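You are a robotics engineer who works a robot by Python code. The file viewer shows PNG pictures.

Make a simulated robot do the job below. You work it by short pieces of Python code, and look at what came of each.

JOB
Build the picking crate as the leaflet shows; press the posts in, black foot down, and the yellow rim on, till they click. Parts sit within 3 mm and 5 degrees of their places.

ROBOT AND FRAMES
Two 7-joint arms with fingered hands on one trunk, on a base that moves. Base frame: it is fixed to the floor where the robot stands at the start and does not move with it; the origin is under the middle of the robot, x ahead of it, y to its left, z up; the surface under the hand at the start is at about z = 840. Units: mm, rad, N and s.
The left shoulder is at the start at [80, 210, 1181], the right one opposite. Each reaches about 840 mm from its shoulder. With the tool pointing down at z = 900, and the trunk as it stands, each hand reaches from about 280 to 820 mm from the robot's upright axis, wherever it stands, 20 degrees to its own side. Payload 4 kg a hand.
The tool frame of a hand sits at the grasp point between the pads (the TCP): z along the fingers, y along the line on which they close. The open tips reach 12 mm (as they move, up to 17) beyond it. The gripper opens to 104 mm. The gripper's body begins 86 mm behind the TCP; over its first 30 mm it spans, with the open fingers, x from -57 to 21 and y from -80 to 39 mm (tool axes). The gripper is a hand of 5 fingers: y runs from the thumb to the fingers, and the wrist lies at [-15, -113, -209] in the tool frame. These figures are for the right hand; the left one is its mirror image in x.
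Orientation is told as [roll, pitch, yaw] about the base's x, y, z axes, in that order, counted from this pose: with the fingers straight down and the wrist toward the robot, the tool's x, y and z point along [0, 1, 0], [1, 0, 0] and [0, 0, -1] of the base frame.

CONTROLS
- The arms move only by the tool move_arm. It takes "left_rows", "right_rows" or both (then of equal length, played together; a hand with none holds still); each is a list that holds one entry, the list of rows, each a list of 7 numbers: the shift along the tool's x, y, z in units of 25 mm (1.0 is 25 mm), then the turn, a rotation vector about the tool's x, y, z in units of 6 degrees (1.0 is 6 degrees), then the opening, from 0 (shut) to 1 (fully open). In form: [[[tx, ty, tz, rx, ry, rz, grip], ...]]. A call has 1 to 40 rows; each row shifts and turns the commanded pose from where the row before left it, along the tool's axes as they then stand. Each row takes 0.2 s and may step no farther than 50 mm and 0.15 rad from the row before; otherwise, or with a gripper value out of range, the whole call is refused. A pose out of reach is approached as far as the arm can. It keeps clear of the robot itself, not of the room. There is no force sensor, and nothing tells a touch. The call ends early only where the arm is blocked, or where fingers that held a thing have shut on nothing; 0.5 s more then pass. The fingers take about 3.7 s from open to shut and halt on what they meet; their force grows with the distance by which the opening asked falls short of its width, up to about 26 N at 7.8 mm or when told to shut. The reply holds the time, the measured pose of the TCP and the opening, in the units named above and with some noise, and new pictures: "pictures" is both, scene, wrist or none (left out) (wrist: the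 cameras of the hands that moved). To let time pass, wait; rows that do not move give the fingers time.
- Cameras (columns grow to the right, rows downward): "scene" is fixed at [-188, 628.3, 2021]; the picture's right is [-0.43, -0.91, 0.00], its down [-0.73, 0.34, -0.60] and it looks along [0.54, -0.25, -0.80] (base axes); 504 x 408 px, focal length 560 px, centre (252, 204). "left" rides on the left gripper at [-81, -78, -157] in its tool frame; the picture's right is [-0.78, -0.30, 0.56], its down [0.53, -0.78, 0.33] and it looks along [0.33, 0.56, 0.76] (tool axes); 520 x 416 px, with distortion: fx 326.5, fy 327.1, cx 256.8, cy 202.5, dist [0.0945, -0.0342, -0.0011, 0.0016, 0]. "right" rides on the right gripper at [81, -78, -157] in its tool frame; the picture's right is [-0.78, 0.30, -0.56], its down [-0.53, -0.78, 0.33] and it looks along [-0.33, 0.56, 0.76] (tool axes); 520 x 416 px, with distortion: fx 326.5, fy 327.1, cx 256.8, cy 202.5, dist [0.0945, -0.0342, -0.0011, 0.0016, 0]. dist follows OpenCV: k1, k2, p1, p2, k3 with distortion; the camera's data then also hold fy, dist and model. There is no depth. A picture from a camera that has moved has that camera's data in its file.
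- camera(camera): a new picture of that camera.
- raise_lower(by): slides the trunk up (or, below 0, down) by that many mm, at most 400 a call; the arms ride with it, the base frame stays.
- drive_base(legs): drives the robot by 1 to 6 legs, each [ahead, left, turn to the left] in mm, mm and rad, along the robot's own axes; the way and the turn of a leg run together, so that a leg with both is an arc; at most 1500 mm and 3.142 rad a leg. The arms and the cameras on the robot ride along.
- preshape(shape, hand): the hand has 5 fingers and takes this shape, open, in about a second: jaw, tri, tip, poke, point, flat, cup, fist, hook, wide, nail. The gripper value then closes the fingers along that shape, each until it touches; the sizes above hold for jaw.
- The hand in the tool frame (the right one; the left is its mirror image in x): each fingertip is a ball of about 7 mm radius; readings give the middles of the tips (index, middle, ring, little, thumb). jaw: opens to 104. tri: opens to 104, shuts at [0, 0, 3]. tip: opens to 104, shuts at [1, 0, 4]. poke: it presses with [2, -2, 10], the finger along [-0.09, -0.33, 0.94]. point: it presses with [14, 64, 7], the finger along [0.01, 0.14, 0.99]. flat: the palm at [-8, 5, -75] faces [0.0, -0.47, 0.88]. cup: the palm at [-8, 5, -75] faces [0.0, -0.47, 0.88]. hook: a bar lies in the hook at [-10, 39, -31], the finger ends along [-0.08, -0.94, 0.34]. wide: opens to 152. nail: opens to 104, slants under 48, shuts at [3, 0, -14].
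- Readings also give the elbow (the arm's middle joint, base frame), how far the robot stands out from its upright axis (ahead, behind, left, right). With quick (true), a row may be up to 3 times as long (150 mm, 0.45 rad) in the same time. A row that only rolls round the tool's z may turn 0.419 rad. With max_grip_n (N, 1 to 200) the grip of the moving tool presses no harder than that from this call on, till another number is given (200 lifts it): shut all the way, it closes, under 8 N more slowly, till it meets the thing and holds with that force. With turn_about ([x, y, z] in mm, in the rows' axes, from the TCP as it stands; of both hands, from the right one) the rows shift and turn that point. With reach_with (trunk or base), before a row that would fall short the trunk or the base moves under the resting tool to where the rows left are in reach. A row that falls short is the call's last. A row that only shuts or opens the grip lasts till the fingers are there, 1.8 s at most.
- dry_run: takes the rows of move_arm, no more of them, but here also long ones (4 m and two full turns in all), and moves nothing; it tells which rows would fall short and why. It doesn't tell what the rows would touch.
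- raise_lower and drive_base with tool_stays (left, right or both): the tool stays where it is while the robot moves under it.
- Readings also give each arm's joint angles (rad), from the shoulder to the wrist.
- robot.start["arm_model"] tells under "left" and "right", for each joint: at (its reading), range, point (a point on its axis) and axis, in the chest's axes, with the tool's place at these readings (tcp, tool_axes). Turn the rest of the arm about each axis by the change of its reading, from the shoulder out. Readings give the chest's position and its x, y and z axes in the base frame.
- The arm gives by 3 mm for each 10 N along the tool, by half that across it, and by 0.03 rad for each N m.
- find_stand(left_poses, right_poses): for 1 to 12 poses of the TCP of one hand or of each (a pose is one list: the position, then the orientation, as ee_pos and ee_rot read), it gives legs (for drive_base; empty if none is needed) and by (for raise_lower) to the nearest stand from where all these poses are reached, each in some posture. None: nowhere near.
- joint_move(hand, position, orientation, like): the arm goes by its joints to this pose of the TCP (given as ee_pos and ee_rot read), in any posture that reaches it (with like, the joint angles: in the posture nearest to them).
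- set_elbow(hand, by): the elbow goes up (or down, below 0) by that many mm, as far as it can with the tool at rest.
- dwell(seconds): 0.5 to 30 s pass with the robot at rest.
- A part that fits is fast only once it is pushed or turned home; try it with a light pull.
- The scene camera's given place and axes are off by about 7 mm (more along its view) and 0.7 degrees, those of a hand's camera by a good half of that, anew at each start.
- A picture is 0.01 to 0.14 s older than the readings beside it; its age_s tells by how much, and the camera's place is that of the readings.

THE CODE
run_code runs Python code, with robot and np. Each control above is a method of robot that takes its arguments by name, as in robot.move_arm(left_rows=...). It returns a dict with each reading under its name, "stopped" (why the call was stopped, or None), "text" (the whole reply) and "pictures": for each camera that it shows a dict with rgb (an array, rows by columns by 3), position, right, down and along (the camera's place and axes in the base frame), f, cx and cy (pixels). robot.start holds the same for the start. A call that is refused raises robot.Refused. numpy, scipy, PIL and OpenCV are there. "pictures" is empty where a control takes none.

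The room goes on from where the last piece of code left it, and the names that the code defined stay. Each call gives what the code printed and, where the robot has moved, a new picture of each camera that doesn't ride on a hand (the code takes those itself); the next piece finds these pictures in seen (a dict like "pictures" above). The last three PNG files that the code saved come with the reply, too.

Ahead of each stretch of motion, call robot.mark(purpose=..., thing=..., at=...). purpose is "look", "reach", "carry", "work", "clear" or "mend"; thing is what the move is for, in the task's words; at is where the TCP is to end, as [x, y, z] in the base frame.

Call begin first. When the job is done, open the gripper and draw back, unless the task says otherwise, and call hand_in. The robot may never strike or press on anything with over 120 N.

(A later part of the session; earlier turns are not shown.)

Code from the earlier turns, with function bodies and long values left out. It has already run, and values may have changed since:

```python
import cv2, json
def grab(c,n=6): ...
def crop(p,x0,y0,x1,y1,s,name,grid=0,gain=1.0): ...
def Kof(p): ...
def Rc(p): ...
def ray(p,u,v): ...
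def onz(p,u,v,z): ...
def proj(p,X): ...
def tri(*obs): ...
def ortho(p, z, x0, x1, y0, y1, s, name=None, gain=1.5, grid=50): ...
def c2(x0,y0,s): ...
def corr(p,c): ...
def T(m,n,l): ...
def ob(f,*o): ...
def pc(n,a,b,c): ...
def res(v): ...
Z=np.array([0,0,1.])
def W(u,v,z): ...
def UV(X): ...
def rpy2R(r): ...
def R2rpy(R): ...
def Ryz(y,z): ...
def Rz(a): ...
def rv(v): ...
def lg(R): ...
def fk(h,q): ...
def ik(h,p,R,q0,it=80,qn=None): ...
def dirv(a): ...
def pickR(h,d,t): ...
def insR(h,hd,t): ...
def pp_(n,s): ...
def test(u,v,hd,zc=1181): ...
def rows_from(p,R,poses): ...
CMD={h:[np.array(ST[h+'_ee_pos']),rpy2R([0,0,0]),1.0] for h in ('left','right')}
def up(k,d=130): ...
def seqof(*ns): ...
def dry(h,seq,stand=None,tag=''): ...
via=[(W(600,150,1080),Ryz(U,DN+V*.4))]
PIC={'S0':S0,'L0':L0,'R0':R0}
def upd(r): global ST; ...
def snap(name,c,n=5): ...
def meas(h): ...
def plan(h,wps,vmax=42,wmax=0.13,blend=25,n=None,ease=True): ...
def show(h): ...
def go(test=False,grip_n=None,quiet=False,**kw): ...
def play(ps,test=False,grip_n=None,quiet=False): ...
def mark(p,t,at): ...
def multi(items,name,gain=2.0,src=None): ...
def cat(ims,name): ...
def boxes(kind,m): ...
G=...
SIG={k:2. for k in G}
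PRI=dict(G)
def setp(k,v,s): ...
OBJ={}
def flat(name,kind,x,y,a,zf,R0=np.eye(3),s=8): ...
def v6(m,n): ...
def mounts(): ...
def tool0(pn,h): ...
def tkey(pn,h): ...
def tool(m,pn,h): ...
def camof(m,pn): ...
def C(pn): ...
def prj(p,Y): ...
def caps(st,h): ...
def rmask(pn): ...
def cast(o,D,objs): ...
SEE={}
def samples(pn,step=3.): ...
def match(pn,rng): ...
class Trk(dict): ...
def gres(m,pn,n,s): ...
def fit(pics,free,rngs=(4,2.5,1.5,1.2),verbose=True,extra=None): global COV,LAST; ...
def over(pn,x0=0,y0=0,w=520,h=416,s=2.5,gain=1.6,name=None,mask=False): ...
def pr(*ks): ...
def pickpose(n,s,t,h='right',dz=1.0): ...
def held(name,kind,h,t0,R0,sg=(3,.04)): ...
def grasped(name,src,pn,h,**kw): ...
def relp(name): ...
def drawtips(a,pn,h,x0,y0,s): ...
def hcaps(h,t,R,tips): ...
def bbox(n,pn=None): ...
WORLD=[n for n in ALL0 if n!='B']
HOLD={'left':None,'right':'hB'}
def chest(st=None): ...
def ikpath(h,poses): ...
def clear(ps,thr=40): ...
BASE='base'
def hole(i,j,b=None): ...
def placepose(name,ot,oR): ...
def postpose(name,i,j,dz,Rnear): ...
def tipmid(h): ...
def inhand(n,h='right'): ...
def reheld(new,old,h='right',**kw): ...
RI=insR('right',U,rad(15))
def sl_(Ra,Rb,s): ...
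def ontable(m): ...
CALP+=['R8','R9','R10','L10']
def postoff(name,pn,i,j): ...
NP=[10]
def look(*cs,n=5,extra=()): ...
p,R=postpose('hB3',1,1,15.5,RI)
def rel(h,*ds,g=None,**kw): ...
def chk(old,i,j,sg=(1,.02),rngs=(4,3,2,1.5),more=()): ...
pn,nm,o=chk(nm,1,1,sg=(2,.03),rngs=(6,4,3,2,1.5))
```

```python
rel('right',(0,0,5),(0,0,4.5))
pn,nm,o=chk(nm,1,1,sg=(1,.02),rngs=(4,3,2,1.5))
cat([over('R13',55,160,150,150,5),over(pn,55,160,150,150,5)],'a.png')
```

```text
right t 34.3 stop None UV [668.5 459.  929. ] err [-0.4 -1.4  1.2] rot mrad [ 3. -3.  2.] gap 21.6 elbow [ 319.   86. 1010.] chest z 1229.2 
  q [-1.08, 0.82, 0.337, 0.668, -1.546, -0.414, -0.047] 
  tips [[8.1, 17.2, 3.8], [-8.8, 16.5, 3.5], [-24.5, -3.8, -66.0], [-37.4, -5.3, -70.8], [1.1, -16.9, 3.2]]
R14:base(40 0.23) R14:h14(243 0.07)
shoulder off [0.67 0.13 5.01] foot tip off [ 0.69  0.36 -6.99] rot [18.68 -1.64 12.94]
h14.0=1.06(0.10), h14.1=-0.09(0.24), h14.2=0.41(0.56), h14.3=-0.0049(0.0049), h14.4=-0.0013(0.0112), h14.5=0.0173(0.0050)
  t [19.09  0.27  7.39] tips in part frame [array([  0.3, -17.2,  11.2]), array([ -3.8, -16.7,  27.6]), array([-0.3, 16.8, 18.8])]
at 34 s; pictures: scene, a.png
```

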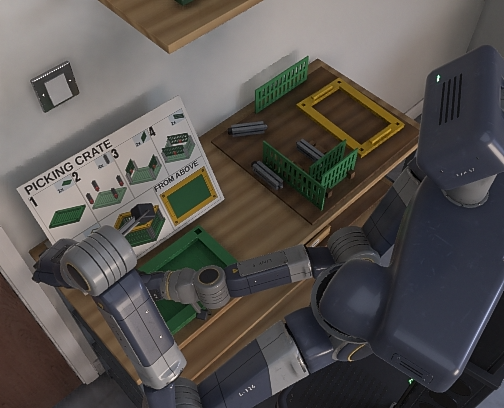

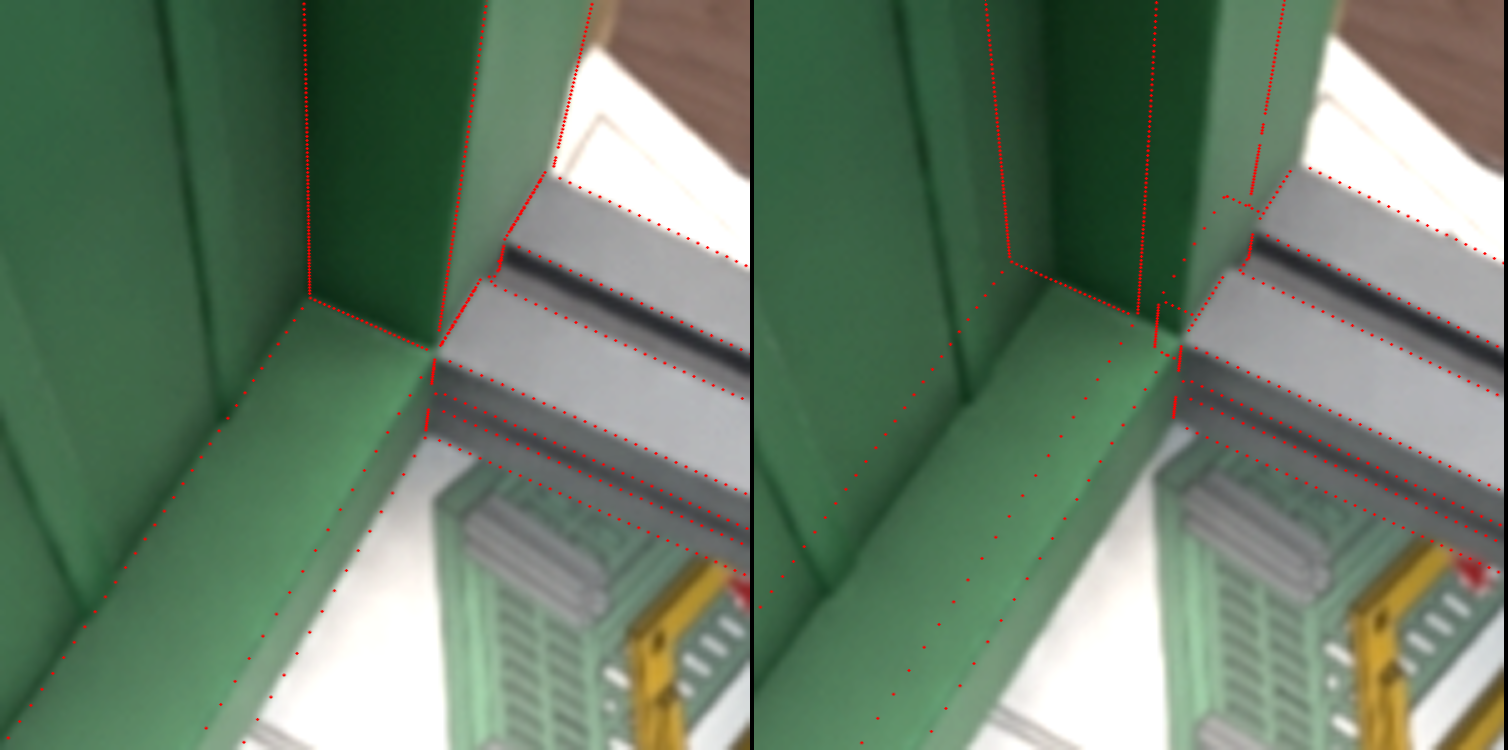

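```python
rel('right',(0,0,-3.5),(0,0,-3.2),quiet=True)
mark('clear','first post',CMD['right'][0]+Z*70)
rel('right',(0,0,0),g=0.42)
HOLD['right']=None
def onbase(name,kind,l,R0=np.eye(3)):
    def f(m,pn=None):
        b=[n.lstrip('~') for n in (SEE[pn] if pn else WORLD) if OBJ[n.lstrip('~')][0]=='base'][0]
        t,R=OBJ[b][1](m,pn); return t+R@np.array(l(m)),R@R0
    OBJ[name]=(kind,f)
for nm_,i,j in(('pFL',1,1),('pFR',1,-1),('pNL',-1,1),('pNR',-1,-1)): onbase(nm_,'post',(lambda i,j:lambda m:(i*m['hb'],j*m['ha'],m['pl']))(i,j))
def newbase(name,s=3):
    global BASE
    flat(name,'base',G[BASE+'.x'],G[BASE+'.y'],G[BASE+'.a'],lambda m:m['zb'],s=s); SIG[name+'.a']=.02; WORLD[WORLD.index(BASE)]=name; BASE=name
WORLD.append('pFL'); newbase('base2')
ks=look('right','left','scene'); fit(ks,['base2','T'],rngs=(4,3,2,1.5)); pr('base','base2')
pA,RA=pickpose('A',19,15); pA[2]=G['zm']+14.0; pA=pA+RA[:,1]*0.3
p0,R0_=CMD['right'][:2]
wp=[(p0+W(-15,0,75),R0_),(W(665,330,1030),sl_(R0_,RA,.25)),(W(790,-20,1010),sl_(R0_,RA,.95)),(pA+Z*75,RA)]
ps=go(right=wp+[(pA,RA)],test=True); clear(ps)
ps=go(right=wp,test=True)
```

```text
right t 37.1 stop None UV [668.9 459.9 922.1] err [-0.1 -0.4  1. ] rot mrad [ 2. -4.  1.] gap 44.2 elbow [ 321.   85. 1014.] chest z 1229.2 
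  q [-1.066, 0.82, 0.309, 0.642, -1.583, -0.417, 0.014] 
  tips [[9.5, 28.8, 3.6], [-8.5, 28.6, 2.7], [-25.6, -6.5, -57.4], [-36.6, -7.4, -62.5], [0.2, -30.0, 2.9]]
R15:base2(335 0.50) R15:pFL(173 0.80) L15:base2(29 0.22) L15:pFL(30 0.59) S15:A(66 0.14) S15:C(57 0.09) S15:D(71 0.09) S15:F(38 0.10) S15:N(29 0.09) S15:P(29 0.12) S15:Q(14 1.21) S15:K(13 0.17) S15:mat(42 0.05) S15:rim(122 0.09) S15:base2(60 0.61)
base.x=452.83(0.00), base.y=518.38(0.00), base.a=0.3213(0.0000), base2.x=456.02(0.35), base2.y=518.65(0.28), base2.a=0.3368(0.0017)
27 rows: every row is in reach
right clearance {'table': (10.6, 'fing1', 27.0), 'base2': (13.5, 'cam', 0.3), 'pFL': (7.4, 'fing0', 1.7), 'leaflet': (30.2, 'fing0', 16.7), 'F': (11.1, 'fing1', 27.0), 'A': (9.7, 'thumb', 27.0), 'mat': (2.2, 'fing1', 27.0)} 
  end q [-0.49  0.92  1.29  1.24 -0.71 -0.91  0.15] elbow [ 432.   45. 1044.]
25 rows: every row is in reach
at 37 s; pictures: scene
```

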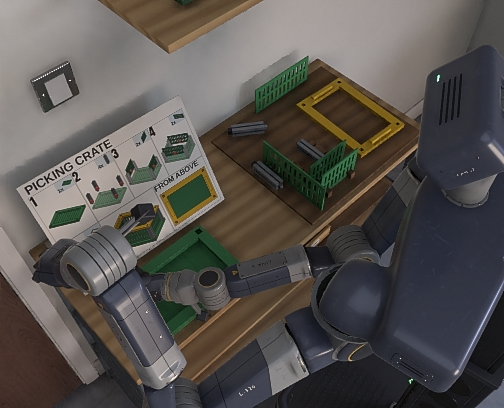

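```python
fit(ks,['base2','T'],rngs=(6,5,4,3,2,1.5)); pr('base','base2',tkey('R15','right'))
over('R15',0,0,330,416,3,name='a.png'); cat([over('L15',340,100,180,220,4),over('S15',100,200,160,150,5)],'b.png')
```

```text
R15:base2(324 0.45) R15:pFL(195 1.10) L15:base2(27 0.22) L15:pFL(44 1.15) S15:A(66 0.14) S15:C(57 0.09) S15:D(71 0.09) S15:F(38 0.10) S15:N(29 0.09) S15:P(29 0.12) S15:Q(14 1.21) S15:K(13 0.17) S15:mat(42 0.05) S15:rim(122 0.09) S15:base2(59 0.48)
base.x=452.83(0.00), base.y=518.38(0.00), base.a=0.3213(0.0000), base2.x=455.68(0.34), base2.y=518.51(0.28), base2.a=0.3329(0.0017), Tr37.1.0=-0.36(0.32), Tr37.1.1=-0.80(0.29), Tr37.1.2=-0.46(0.04), Tr37.1.3=0.0007(0.0007), Tr37.1.4=0.0009(0.0006), Tr37.1.5=-0.0006(0.0010)
at 37 s; pictures: a.png, b.png
```

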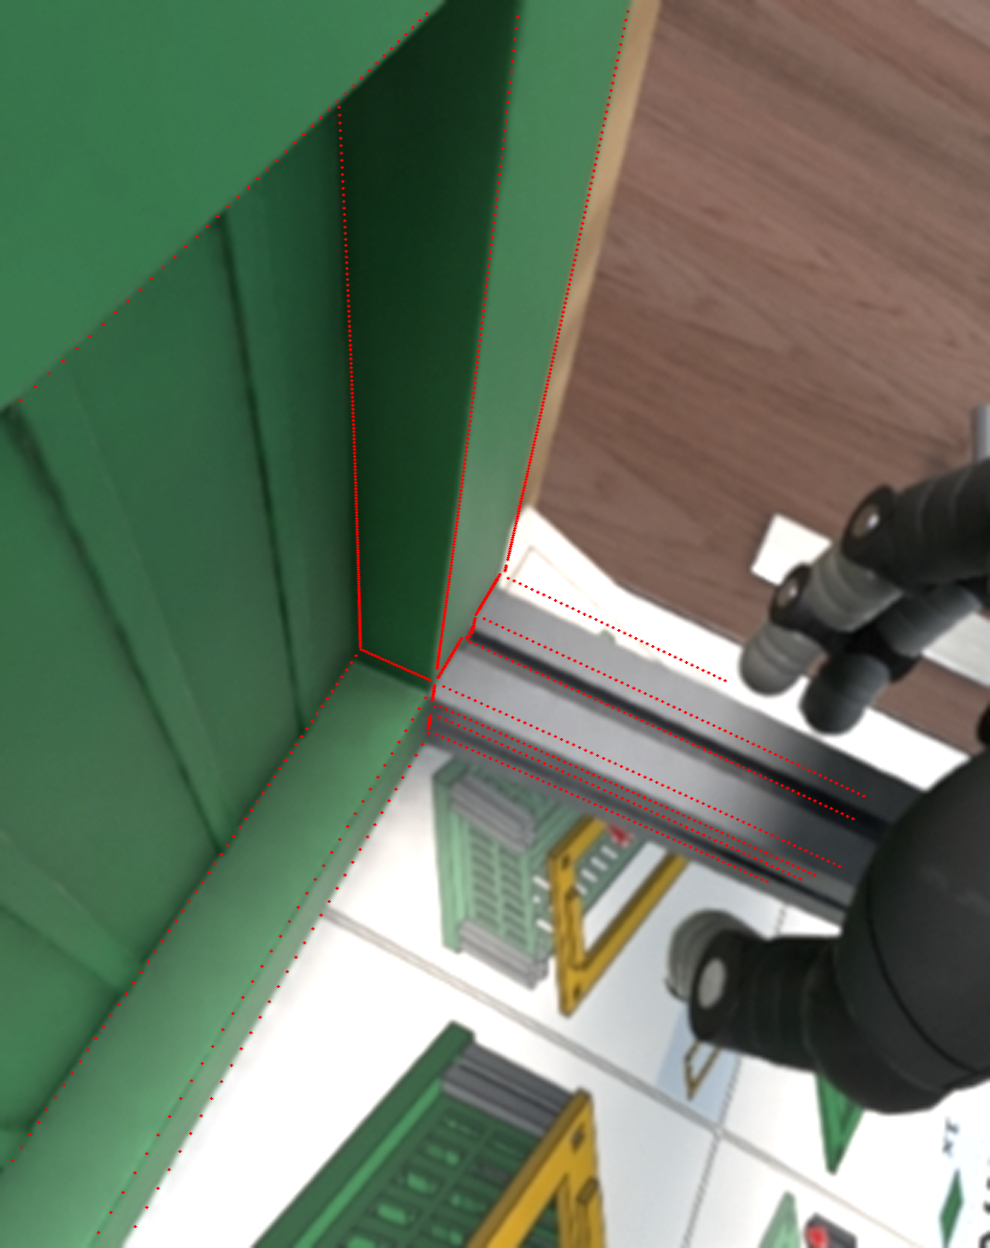

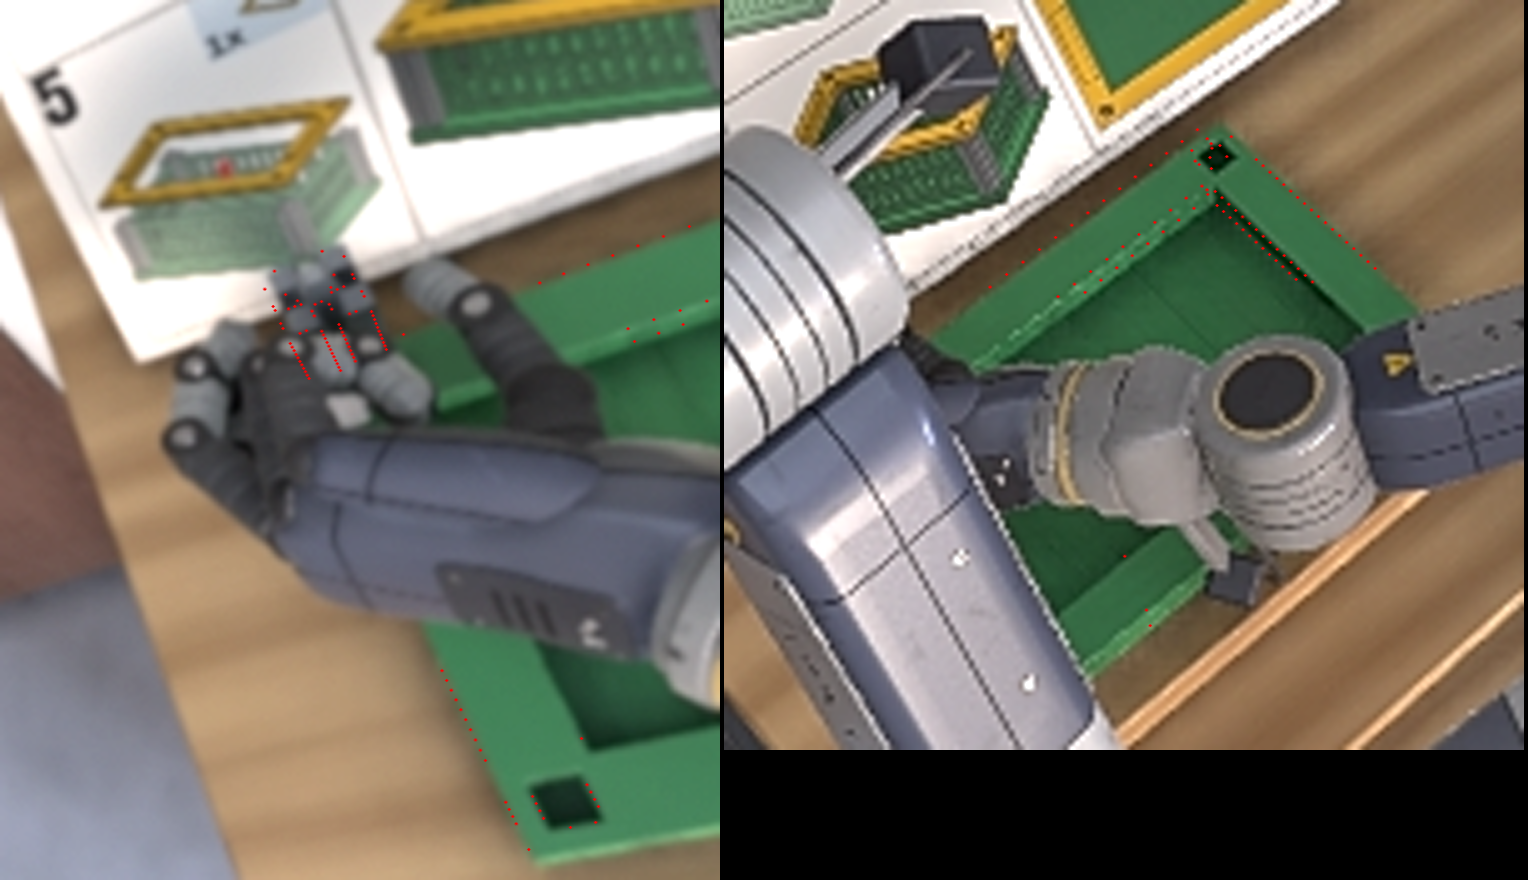

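```python
import itertools
def gradim(pn):
    p=PIC[pn]
    if 'gx' not in p:
        a=cv2.GaussianBlur(p['f32'].astype(np.float32),(0,0),.7); p['gx']=cv2.Sobel(a,-1,1,0,ksize=3)/8; p['gy']=cv2.Sobel(a,-1,0,1,ksize=3)/8
    return p['gx'],p['gy']
def coarse(pics,names,grid):
    S=[(pn,n,s) for pn in pics for n,s in samples(pn).items() if n in names]; ks=list(grid); v0=[G[k] for k in ks]; best=(-1,None)
    S=[(pn,n,s,(lambda B:B[:,:3]+(B[:,3:6]-B[:,:3])*s['fr'])(boxes(OBJ[n][0],G)[s['bi']]),camof(G,pn)) for pn,n,s in S]
    for d in itertools.product(*grid.values()):
        for k,a,b in zip(ks,v0,d): G[k]=a+b
        sc_=0
        for pn,n,s,X,(t,R) in S:
            ot,oR=OBJ[n][1](G,pn); uv=prj(PIC[pn],(X@oR.T+ot-t)@R).astype(np.float32); gx,gy=gradim(pn)
            g=cv2.remap(gx,uv[:,:1],uv[:,1:],1)[:,0]*s['n'][:,:1]+cv2.remap(gy,uv[:,:1],uv[:,1:],1)[:,0]*s['n'][:,1:]
            sc_+=np.sqrt(np.linalg.norm(g,axis=1)).sum()
        if sc_>best[0]: best=(sc_,d)
    for k,a,b in zip(ks,v0,best[1]): G[k]=a+b
    return best
def onb(): return [n for n in WORLD if n==BASE or n[0] in 'pw']
def fitbase(ks,r=3,verbose=True,more=()):
    g=np.linspace(-r,r,7); print(coarse(ks,onb(),{BASE+'.x':g,BASE+'.y':g,BASE+'.a':g*.006}))
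    fit(ks,[BASE,'T',*more],rngs=(3,2,1.5,1.2),verbose=verbose); pr(BASE)
for k in 'xya': G['base2.'+k]=G['base.'+k]
for k in list(G):
    if k.startswith('Tr37.1') or k.startswith('Tl37.1'): G[k]=0
fitbase(ks)
wp=[(p0+W(-8,0,80),R0_),(W(665,330,1030),sl_(R0_,RA,.25)),(W(790,-20,1010),sl_(R0_,RA,.95)),(pA+Z*75,RA)]
mark('reach','second post',pA)
go(right=wp)
ks=look('right','left','scene'); CALP+=ks
fit(CALP,lambda k:True,rngs=(2,1.5,1.2),verbose=False); pr('right','zb','zm','A','F',BASE)
over(ks[0],name='a.png',s=2);
```

```text
(np.float64(3114.57291921018), (np.float64(3.0), np.float64(0.0), np.float64(-0.006)))
R15:base2(434 0.20) R15:pFL(302 0.13) L15:base2(28 0.08) L15:pFL(41 0.28) S15:A(66 0.14) S15:C(50 0.07) S15:D(67 0.08) S15:F(38 0.09) S15:N(29 0.09) S15:P(28 0.11) S15:Q(9 0.58) S15:K(12 0.16) S15:mat(42 0.05) S15:rim(120 0.09) S15:base2(61 0.15)
base2.x=454.50(0.30), base2.y=517.25(0.26), base2.a=0.3186(0.0014)
right t 42.7 stop None UV [ 824.7 -111.1  938.1] err [-0.2 -0.4  0.7] rot mrad [2. 0. 3.] gap 44.4 elbow [ 447.   61. 1078.] chest z 1230.7 
  q [-0.494, 1.051, 1.258, 1.379, -0.773, -1.08, 0.08] 
  tips [[9.5, 28.8, 3.6], [-8.5, 28.6, 2.7], [-24.7, -7.1, -55.9], [-36.6, -7.4, -62.5], [0.2, -30.0, 2.9]]
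zm=848.48(0.38), zb=857.44(0.40), A.x=822.04(0.28), A.y=177.67(0.31), A.a=1.3040(0.0011), F.x=914.20(0.39), F.y=25.34(0.41), F.a=0.3263(0.0014), right.0=-1.04(0.37), right.1=-2.80(0.27), right.2=0.54(0.42), right.3=-0.0035(0.0005), right.4=0.0002(0.0005), right.5=-0.0035(0.0007), base2.x=453.31(0.36), base2.y=517.10(0.38), base2.a=0.3181(0.0017)
at 43 s; pictures: scene, a.png
```

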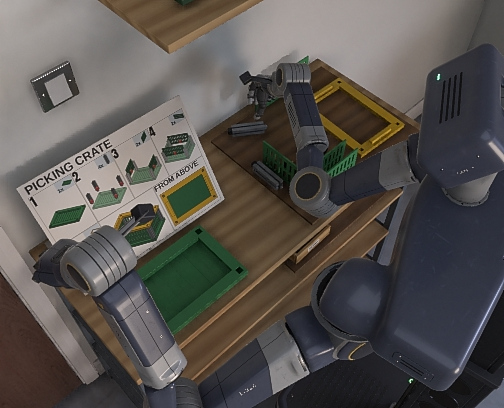

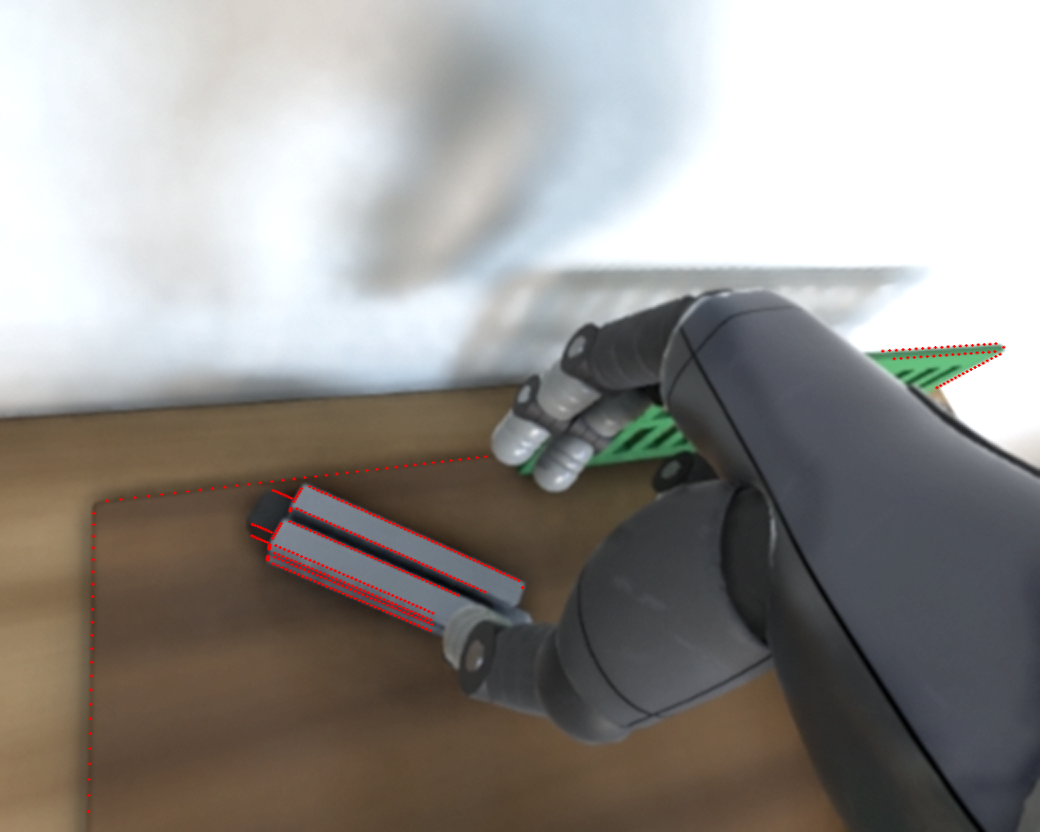

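```python
def grasp_post(n,p,R,h='right',g=0.40):
    go(**{h:[(p+Z*35,R,g),(p,R,g)]},vmax=30,quiet=True)
    play({h:[(p,R,0.0)]},grip_n=10)
    WORLD.remove(n); pn,=look(h,extra=['~'+n]); fit([pn],['T'],rngs=(3,2),verbose=False)
    nm='h%d'%NP[0]; grasped(nm,n,pn,h); SEE[pn]=WORLD+[nm]; G[nm+'.1']=tipmid(h)-relp(nm)[0][1]; HOLD[h]=nm
    fit([pn],[nm],rngs=(5,4,3,2,1.5)); inhand(nm,h); return pn,nm
pA,RA=pickpose('A',19,15); pA[2]=G['zm']+14.2; pA=pA+RA[:,1]*0.3
pn,nm=grasp_post('A',pA,RA)
over(pn,name='a.png',s=2)
pH,RH=postpose(nm,1,-1,17,RI); print(UV(pH))
wp=[(pA+Z*125,RA),(W(740,40,1020),sl_(RA,RH,.35)),(pH+Z*70,RH),(pH,RH)]
ps=go(right=wp+[(pH-Z*20,RH)],test=True); clear(ps)
ps=go(right=wp,test=True)
```

```text
right t 46.5 stop None UV [ 824.8 -113.3  862.7] err [-0.1 -2.5  0. ] rot mrad [-0. -2.  2.] gap 19.6 elbow [ 434.   47. 1046.] chest z 1230.8 
  q [-0.485, 0.918, 1.304, 1.265, -0.682, -0.918, 0.12] 
  tips [[7.7, 16.5, 3.9], [-9.0, 16.1, 3.5], [-25.0, -5.1, -64.0], [-37.2, -6.2, -69.6], [0.4, -17.7, 2.6]]
R17:F(78 0.09) R17:mat(30 0.93) R17:h17(279 0.06)
h17.0=-0.20(0.10), h17.1=0.13(0.25), h17.2=-0.01(0.60), h17.3=0.0007(0.0041), h17.4=-0.0017(0.0087), h17.5=-0.0070(0.0041)
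  t [19.65 -1.13  7.85] tips in part frame [array([  0.7, -17.6,  12.7]), array([ -3.3, -17. ,  28.9]), array([ 0.1, 16.7, 19.8])]
[666.45 230.84 940.91]
26 rows: every row is in reach
right clearance {'table': (16.8, 'fing1', 0.3), 'table*': (1.4, 'held', 26.0), 'F': (18.8, 'fing1', 1.3), 'mat': (8.3, 'fing1', 0.3), 'mat*': (6.4, 'held', 0.3), 'leaflet*': (24.0, 'held', 10.3), 'base2*': (0.0, 'held', 25.3)} 
  end q [-1.2   0.15  0.61  1.57 -0.42 -0.35 -1.07] elbow [255. -86. 932.]
26 rows: every row is in reach
at 47 s; pictures: scene, a.png
```

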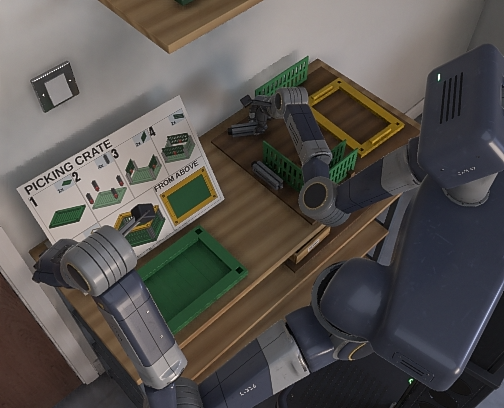

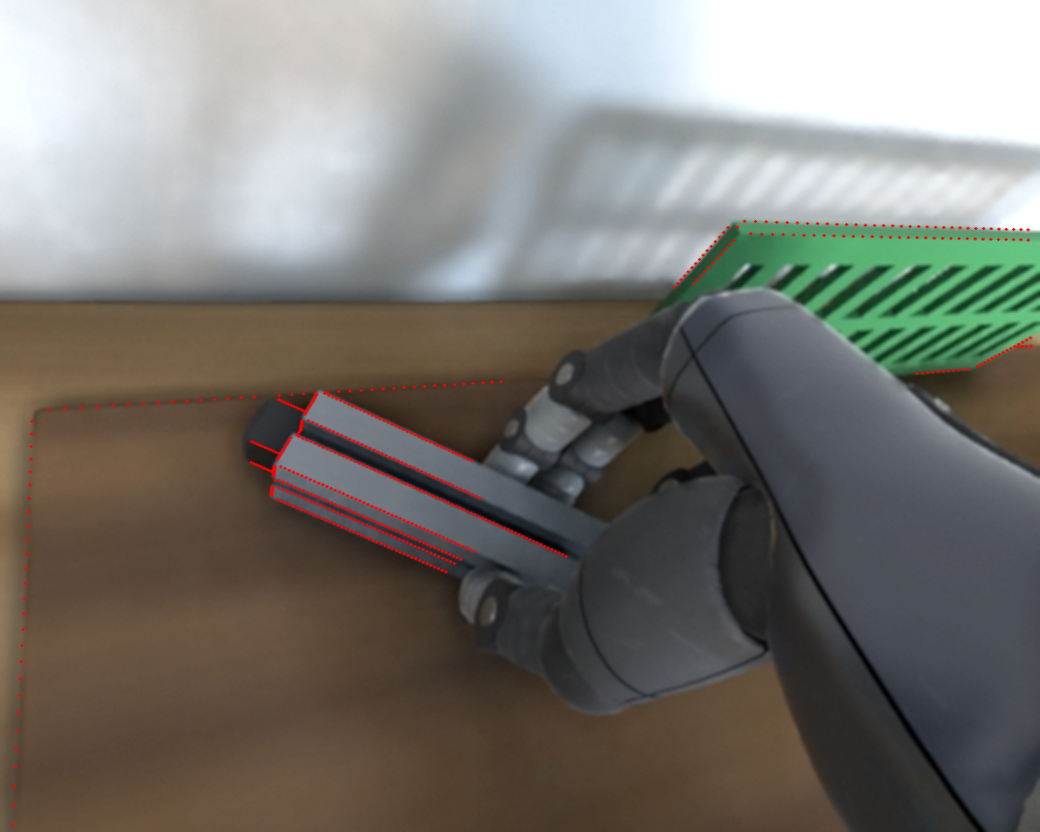

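```python
wp=[(pA+Z*125,RA),(W(720,30,1022),sl_(RA,RH,.35)),(pH+Z*70,RH),(pH+Z*2,RH)]
ps=go(right=wp,test=True); clear(ps)
mark('carry','second post',pH-Z*17)
play(ps)
pn,nm,o=chk(nm,1,-1)
over(pn,name='a.png',s=2.5);
```

```text
25 rows: every row is in reach
right clearance {'table': (17.0, 'fing1', 0.3), 'table*': (15.0, 'held', 0.3), 'F': (18.8, 'fing1', 1.3), 'mat': (8.5, 'fing1', 0.3), 'mat*': (6.5, 'held', 0.3), 'base2*': (6.0, 'held', 25.0), 'leaflet*': (37.8, 'held', 25.0)} 
  end q [-1.2   0.17  0.62  1.63 -0.35 -0.42 -1.16] elbow [255. -79. 933.]
right t 52.5 stop None UV [666.1 230.3 943.3] err [-0.4 -0.6  0.4] rot mrad [ 5. -2. -3.] gap 18.8 elbow [257. -86. 931.] chest z 1231.1 
  q [-1.196, 0.15, 0.602, 1.651, -0.37, -0.421, -1.119] 
  tips [[8.5, 15.4, 4.4], [-8.2, 15.6, 3.3], [-24.5, -4.0, -65.2], [-37.2, -6.2, -69.6], [0.4, -18.9, 3.2]]

shoulder off [-0.39 -0.08 19.37] foot tip off [-0.39 -0.02  7.37] rot [ 4.5  -0.12 -3.75]
h18.0=0.00(0.00), h18.1=0.00(0.00), h18.2=0.00(0.00), h18.3=0.0000(0.0000), h18.4=0.0000(0.0000), h18.5=0.0000(0.0000)
  t [19.65 -1.13  7.85] tips in part frame [array([  0.4, -16.5,  11.8]), array([ -2.9, -16.5,  28.2]), array([-0.5, 17.9, 19.7])]
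at 53 s; pictures: scene, a.png
```

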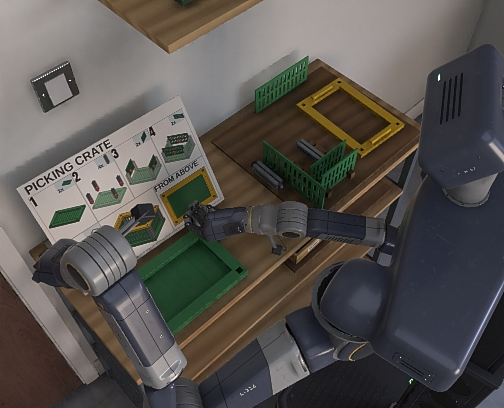

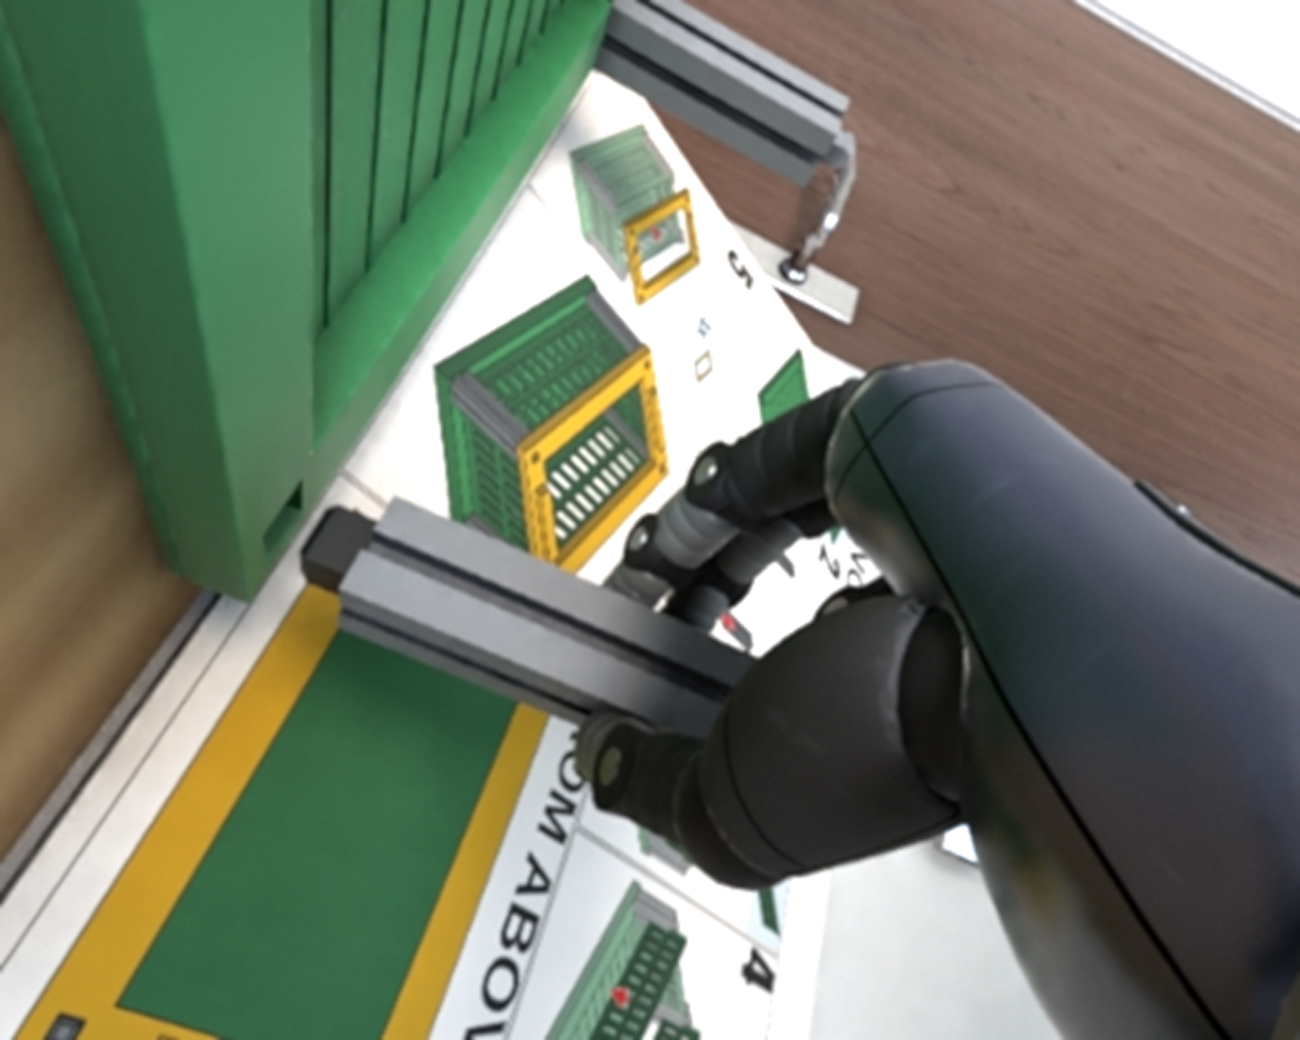

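```python
def rmask(pn):
    p=PIC[pn]
    if 'mask' in p: return p['mask']
    H,Wd=p['rgb'].shape[:2]; mk=np.zeros((H,Wd),np.uint8); t,R=camof(G,pn)
    for h in('left','right'):
        if h==p['cam']:
            mi=(lambda P:np.array(P,float)) if h=='right' else (lambda P:np.array(P,float)*[-1,1]+[526,-3])
            tt,RR=tool(G,pn,h); tp=prj(p,(np.array(p['st'][h+'_fingertips'])@RR.T+tt-t)@R)
            cv2.fillPoly(mk,[mi([(530,232),(455,186),(385,138),(350,140),(325,160),(322,235),(290,262),(276,300),(276,365),(300,381),(335,368),(385,340),(390,420),(530,420)]).astype(np.int32)],1)
            cir=np.array([[np.cos(a),np.sin(a)] for a in np.arange(0,6.28,.4)])
            cv2.fillPoly(mk,[cv2.convexHull(np.concatenate([mi([(345,142),(345,240),(283,158),(255,185)])]+[x+15*cir for x in tp[:4]]).astype(np.int32))],1)
            cv2.fillPoly(mk,[cv2.convexHull(np.concatenate([mi([(290,290),(290,378)]),tp[4]+21*cir,tp[4]+(mi([(10,22)])-mi([(0,0)]))+21*cir]).astype(np.int32))],1)
        else:
            for a,b,r in caps(p['st'],h):
                Y=(a+(b-a)*np.linspace(0,1,14)[:,None]-t)@R
                for y,uv in zip(Y,prj(p,Y)):
                    if y[2]>40 and y[2]>.62*np.linalg.norm(y): cv2.circle(mk,(int(uv[0]),int(uv[1])),int(r*p['f']/y[2]*np.linalg.norm(y)/y[2]+1),1,-1)
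    mk[:3]=1;mk[-3:]=1;mk[:,:3]=1;mk[:,-3:]=1; p['mask']=mk; return mk
del PIC[pn]['mask']
fit([pn],['T',nm],rngs=(5,4,3,2,1.5)); o=postoff(nm,pn,1,-1); inhand(nm)
CALP+=[pn]; fit(CALP,lambda k:True,rngs=(2,1.5,1.2),verbose=False); pr('right','zb',BASE,tkey(pn,'right')); o=postoff(nm,pn,1,-1); inhand(nm)
over(pn,0,0,360,330,3.5,name='a.png');
```

```text
R18:base2(390 0.34) R18:pFL(197 0.12) R18:h18(278 0.07)
shoulder off [ 0.54 -0.75 19.07] foot tip off [ 0.69 -0.79  7.07] rot [ -3.5  -12.31  15.26]
h18.0=0.01(0.10), h18.1=-0.60(0.21), h18.2=0.42(0.52), h18.3=-0.0156(0.0037), h18.4=-0.0108(0.0082), h18.5=-0.0138(0.0037)
  t [19.56 -1.87  8.5 ] tips in part frame [array([  0.6, -17.1,  12. ]), array([ -2.9, -17. ,  28.4]), array([ 0.2, 17.3, 19.6])]
zb=857.51(0.35), right.0=-1.06(0.33), right.1=-2.88(0.24), right.2=0.39(0.38), right.3=-0.0037(0.0005), right.4=0.0006(0.0005), right.5=-0.0034(0.0006), base2.x=453.42(0.32), base2.y=517.01(0.33), base2.a=0.3174(0.0013), Tr52.5.0=-0.14(0.32), Tr52.5.1=0.12(0.31), Tr52.5.2=-0.08(0.25), Tr52.5.3=0.0011(0.0007), Tr52.5.4=-0.0007(0.0008), Tr52.5.5=0.0002(0.0009)
shoulder off [ 0.65 -0.84 19.13] foot tip off [ 0.79 -0.89  7.13] rot [ -3.84 -11.83  15.46]
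h18.0=-0.02(0.27), h18.1=-0.59(0.30), h18.2=0.35(0.59), h18.3=-0.0154(0.0039), h18.4=-0.0106(0.0084), h18.5=-0.0135(0.0038)
  t [19.53 -1.86  8.43] tips in part frame [array([  0.5, -17.1,  12. ]), array([ -2.9, -17. ,  28.3]), array([ 0.2, 17.3, 19.6])]
at 53 s; pictures: a.png
```

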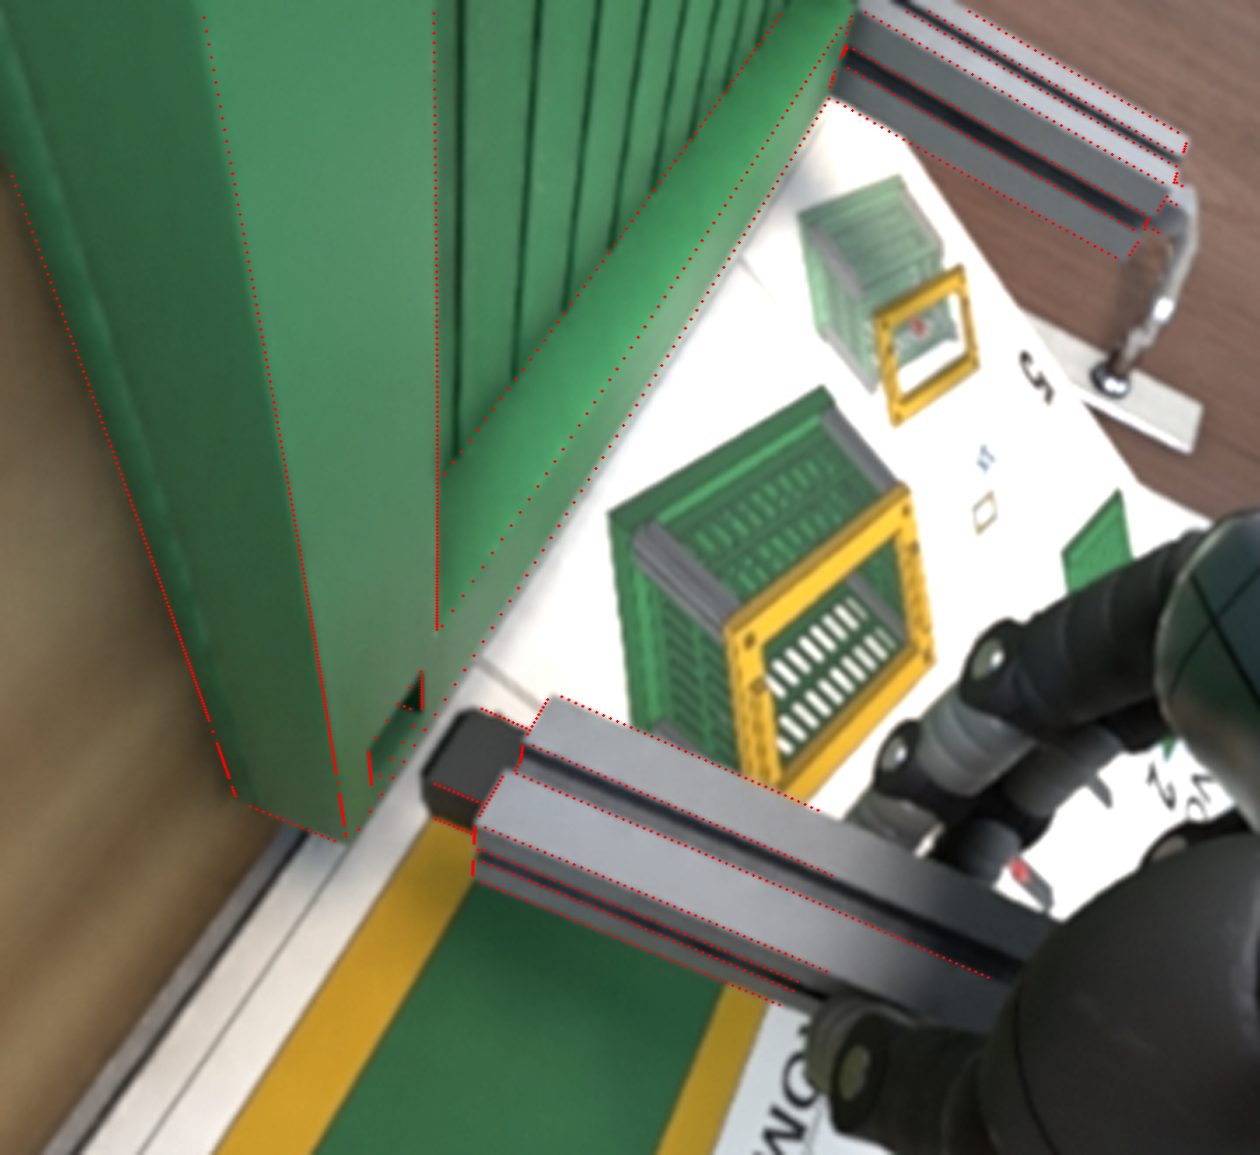

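```python
def adjust(h,off,w,pivot,dzs,kw=.7,k=1.0,**kwargs):
    p,R,g=CMD[h]; Q=rv(-kw*np.array(w)); p=pivot+Q@(p-pivot)-k*np.array([off[0],off[1],0]); R=Q@R; out=[]
    for dz in dzs: p=p+Z*dz; out.append((p,R,g))
    return play({h:out},**kwargs)
adjust('right',o[0],o[1],hole(1,-1)[0]+Z*19,[-3,-4.5,-4.5])
pn,nm,o=chk(nm,1,-1)
over(pn,55,160,160,130,6,name='a.png');
```

```text
right t 53.5 stop None UV [667.  231.2 931.5] err [ 0.6 -0.3  0.6] rot mrad [-1.  4. -1.] gap 18.8 elbow [257. -86. 931.] chest z 1231.1 
  q [-1.206, 0.148, 0.611, 1.621, -0.41, -0.405, -1.068] 
  tips [[8.5, 15.4, 4.4], [-8.2, 15.6, 3.3], [-24.5, -4.0, -65.2], [-37.2, -6.2, -69.6], [0.4, -18.9, 3.2]]
R19:base2(405 0.30) R19:pFL(197 0.10) R19:h19(274 0.07)
shoulder off [-0.06 -0.44  7.15] foot tip off [-0.08 -0.49 -4.85] rot [-4.6   1.83  6.67]
h19.0=0.02(0.10), h19.1=-0.02(0.21), h19.2=-0.04(0.51), h19.3=-0.0013(0.0038), h19.4=0.0003(0.0079), h19.5=0.0020(0.0037)
  t [19.55 -1.83  8.38] tips in part frame [array([  0.5, -17.1,  11.9]), array([ -3. , -17. ,  28.3]), array([ 0.1, 17.3, 19.6])]
at 54 s; pictures: scene, a.png
```

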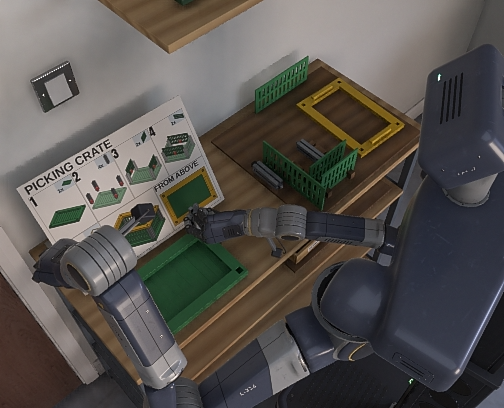

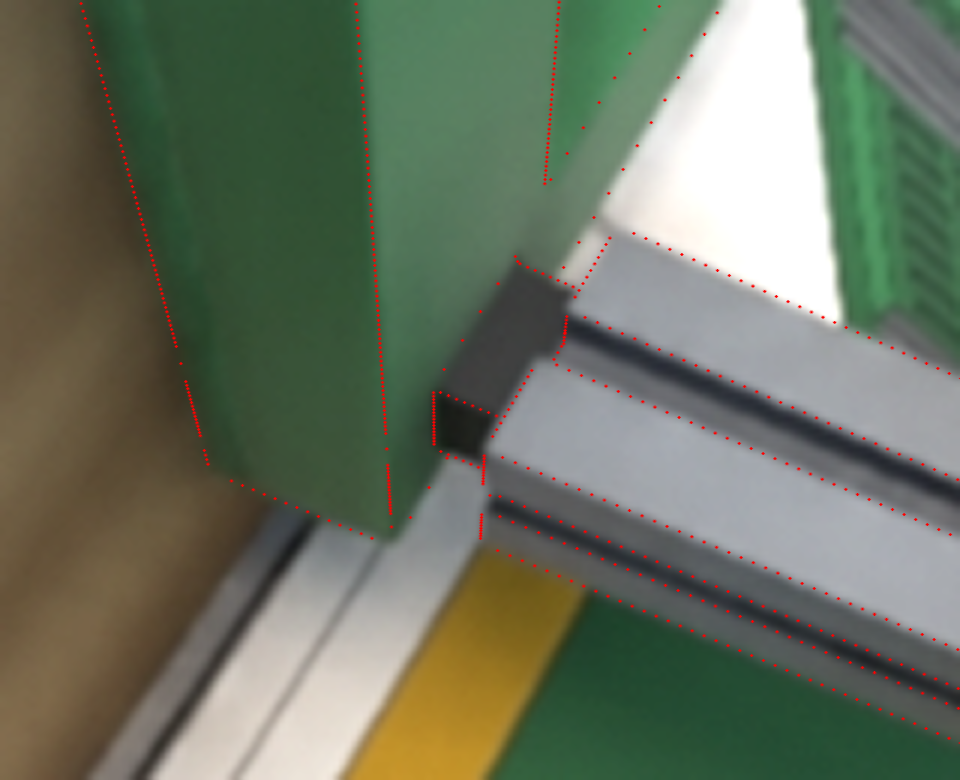

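```python
def press_pull(thing,nm,i,j,gap,h='right'):
    mark('work',thing,CMD[h][0]-Z*gap)
    d=(gap+4)/3; rel(h,(0,0,-d),(0,0,-d),(0,0,-d))
    p1,nm,o=chk(nm,i,j,sg=(2,.03),rngs=(6,4,3,2,1.5))
    if o[0][2]>.8: over(p1,55,160,200,170,5,name='a.png'); raise RuntimeError('not home')
    rel(h,(0,0,4),(0,0,3.8))
    p2,=look(h); n2='h%d'%NP[0]; reheld(n2,nm,h,sg=(1,.02)); SEE[p2]=WORLD+[n2]; fit([p2],[n2],rngs=(4,3,2,1.5),verbose=False); o=postoff(n2,p2,i,j)
    cat([over(p1,55,160,150,150,5),over(p2,55,160,150,150,5)],'a.png'); return n2,o
nm,o=press_pull('second post',nm,1,-1,7.15)
```

```text
right t 54.6 stop None UV [665.7 230.  923.6] err [-0.7 -1.5  3.8] rot mrad [ 9. -5. -0.] gap 18.7 elbow [254. -90. 931.] chest z 1231.2 
  q [-1.218, 0.138, 0.621, 1.595, -0.457, -0.361, -1.012] 
  tips [[8.5, 15.4, 4.4], [-9.7, 16.1, 3.0], [-24.5, -4.0, -65.2], [-37.2, -6.2, -69.6], [-1.0, -19.6, 2.7]]
R20:base2(388 0.20) R20:pFL(198 0.10) R20:h20(232 0.06)
shoulder off [-0.01 -0.   -0.99] foot tip off [  0.04   0.02 -12.99] rot [ 1.59 -4.02  6.64]
h20.0=0.03(1.94), h20.1=-0.13(0.35), h20.2=-0.12(0.99), h20.3=0.0005(0.0047), h20.4=0.0035(0.0187), h20.5=-0.0031(0.0076)
  t [19.61 -2.02  8.19] tips in part frame [array([  0.3, -17.2,  12. ]), array([ -3.2, -17.6,  29.9]), array([ 0.1, 17.9, 21. ])]
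right t 55.5 stop None UV [665.9 231.2 927.1] err [-0.5 -0.3 -0.5] rot mrad [ 0.  3. -4.] gap 17.2 elbow [257. -87. 933.] chest z 1231.0 
  q [-1.21, 0.14, 0.611, 1.613, -0.435, -0.387, -1.038] 
  tips [[8.5, 15.4, 4.4], [-9.0, 15.4, 3.8], [-24.5, -4.0, -65.2], [-37.2, -6.2, -69.6], [0.1, -18.0, 3.1]]
shoulder off [ 0.41 -0.85  2.94] foot tip off [ 0.4  -0.94 -9.06] rot [-7.89  0.86  3.12]
at 55 s; pictures: scene, a.png
```

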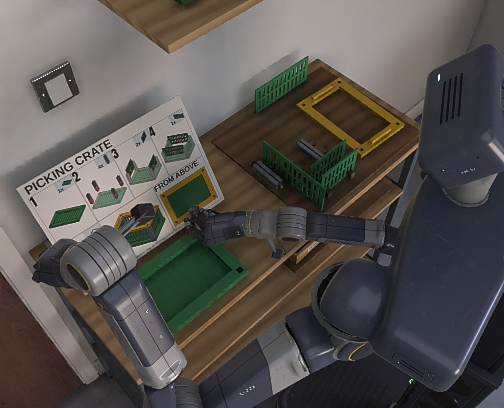

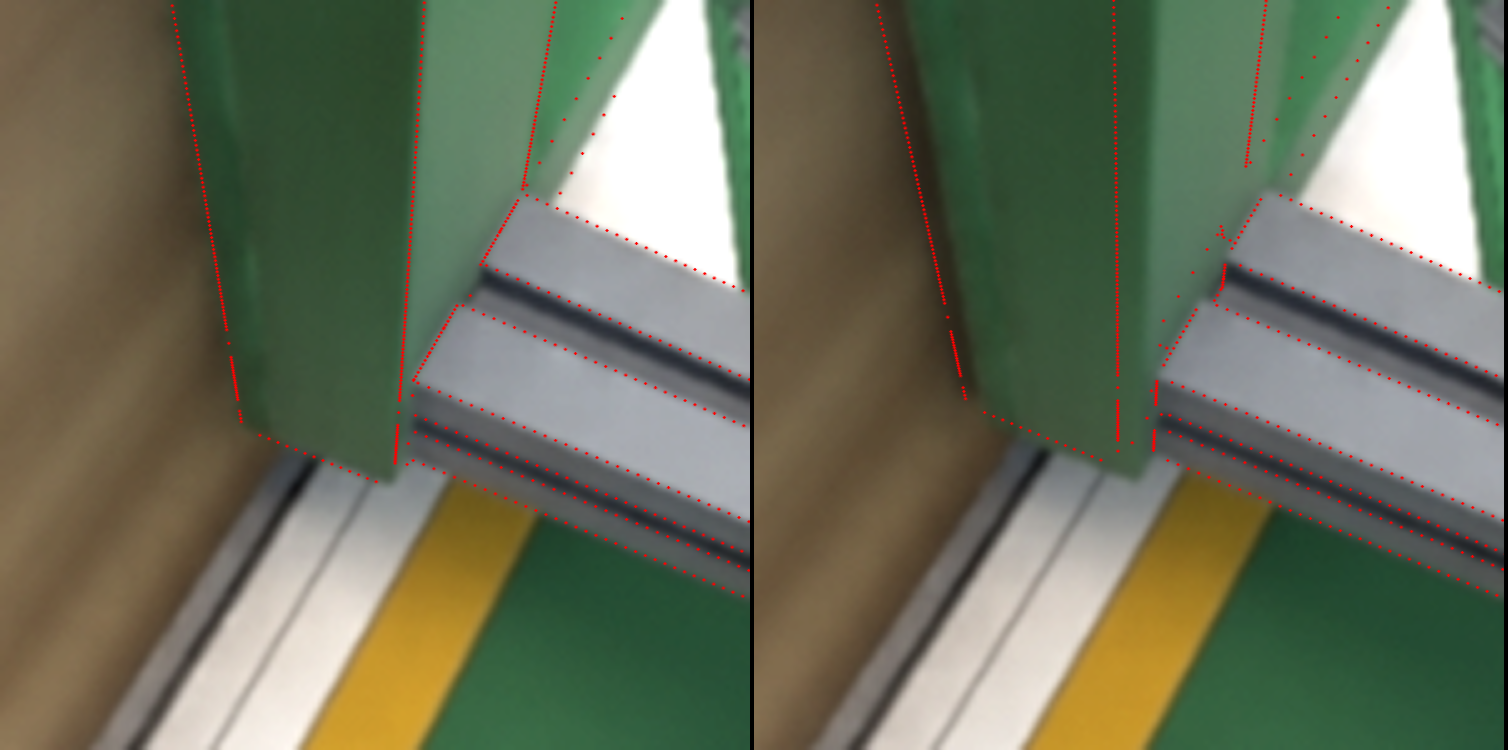

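```python
def release_post(thing,o,pname,bname,h='right'):
    rel(h,(0,0,-o[0][2]-.7),quiet=True)
    mark('clear',thing,CMD[h][0]+Z*70)
    rel(h,(0,0,0),g=0.42); HOLD[h]=None; WORLD.append(pname); newbase(bname)
    ks=look('right','left','scene'); fitbase(ks); return ks
ks=release_post('second post',o,'pFR','base3')
pC,RC=pickpose('C',34.2,15); pC[2]=G['zm']+14.2; pC=pC+RC[:,1]*0.8
pD,RD=pickpose('D',19,10); pD[2]=G['zm']+14.2
NLp=(hole(-1,1)[0]+Z*80,RI); NRp=(hole(-1,-1)[0]+Z*70,RI); cur=(CMD['right'][0]+Z*90,CMD['right'][1])
def t3(k,d=130): return [up(k,d),k,up(k,d)]
dry('right',[cur]+t3((pC,RC))+t3(NLp,80),tag='C NL')
dry('right',[cur]+t3((pC,RC))+t3(NRp,80),tag='C NR')
dry('right',[cur]+t3(NLp,80)+t3((pD,RD))+t3(NRp,80),tag='NL D NR')
dry('right',[cur]+t3(NRp,80)+t3((pD,RD))+t3(NLp,80),tag='NR D NL')
dry('right',[cur]+t3(NLp,80)+via+t3((pD,RD))+via+t3(NRp,80),tag='NL via D NR')
dry('right',[cur]+t3(NRp,80)+via+t3((pD,RD))+via+t3(NLp,80),tag='NR via D NL')
```

```text
right t 57.7 stop None UV [666.5 229.9 924.4] err [ 0.1 -1.6  0.5] rot mrad [ 3. -1. -0.] gap 43.6 elbow [255. -86. 931.] chest z 1231.1 
  q [-1.211, 0.138, 0.613, 1.604, -0.443, -0.377, -1.028] 
  tips [[8.8, 28.5, 5.0], [-9.3, 29.1, 4.2], [-24.9, -7.4, -54.7], [-36.0, -7.6, -62.0], [0.2, -28.5, 2.7]]
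(np.float64(4684.699068217622), (np.float64(2.0), np.float64(0.0), np.float64(0.006)))
R22:base3(359 0.18) R22:pFL(197 0.08) R22:pFR(313 0.09) L22:base3(94 0.11) L22:pFL(97 0.10) S22:C(50 0.07) S22:D(66 0.06) S22:F(38 0.11) S22:N(27 0.09) S22:P(28 0.10) S22:Q(13 0.33) S22:K(12 0.18) S22:mat(38 0.05) S22:rim(120 0.10) S22:base3(100 0.14) S22:pFR(24 0.31)
base3.x=453.66(0.21), base3.y=516.30(0.23), base3.a=0.3175(0.0010)
C NL right every row is in reach
C NR right every row is in reach
NL D NR right right hand would fall short: row 5, 6, 7, 8 (row 5: joint 7 at its end (1 is at the shoulder); short by 71.0 mm and 0.454 rad; another posture of the 
NR D NL right right hand would fall short: row 5, 6, 7, 8 (row 5: joint 7 at its end (1 is at the shoulder); short by 44.0 mm and 0.506 rad; another posture of the 
NL via D NR right every row is in reach
NR via D NL right every row is in reach
at 58 s; pictures: scene
```

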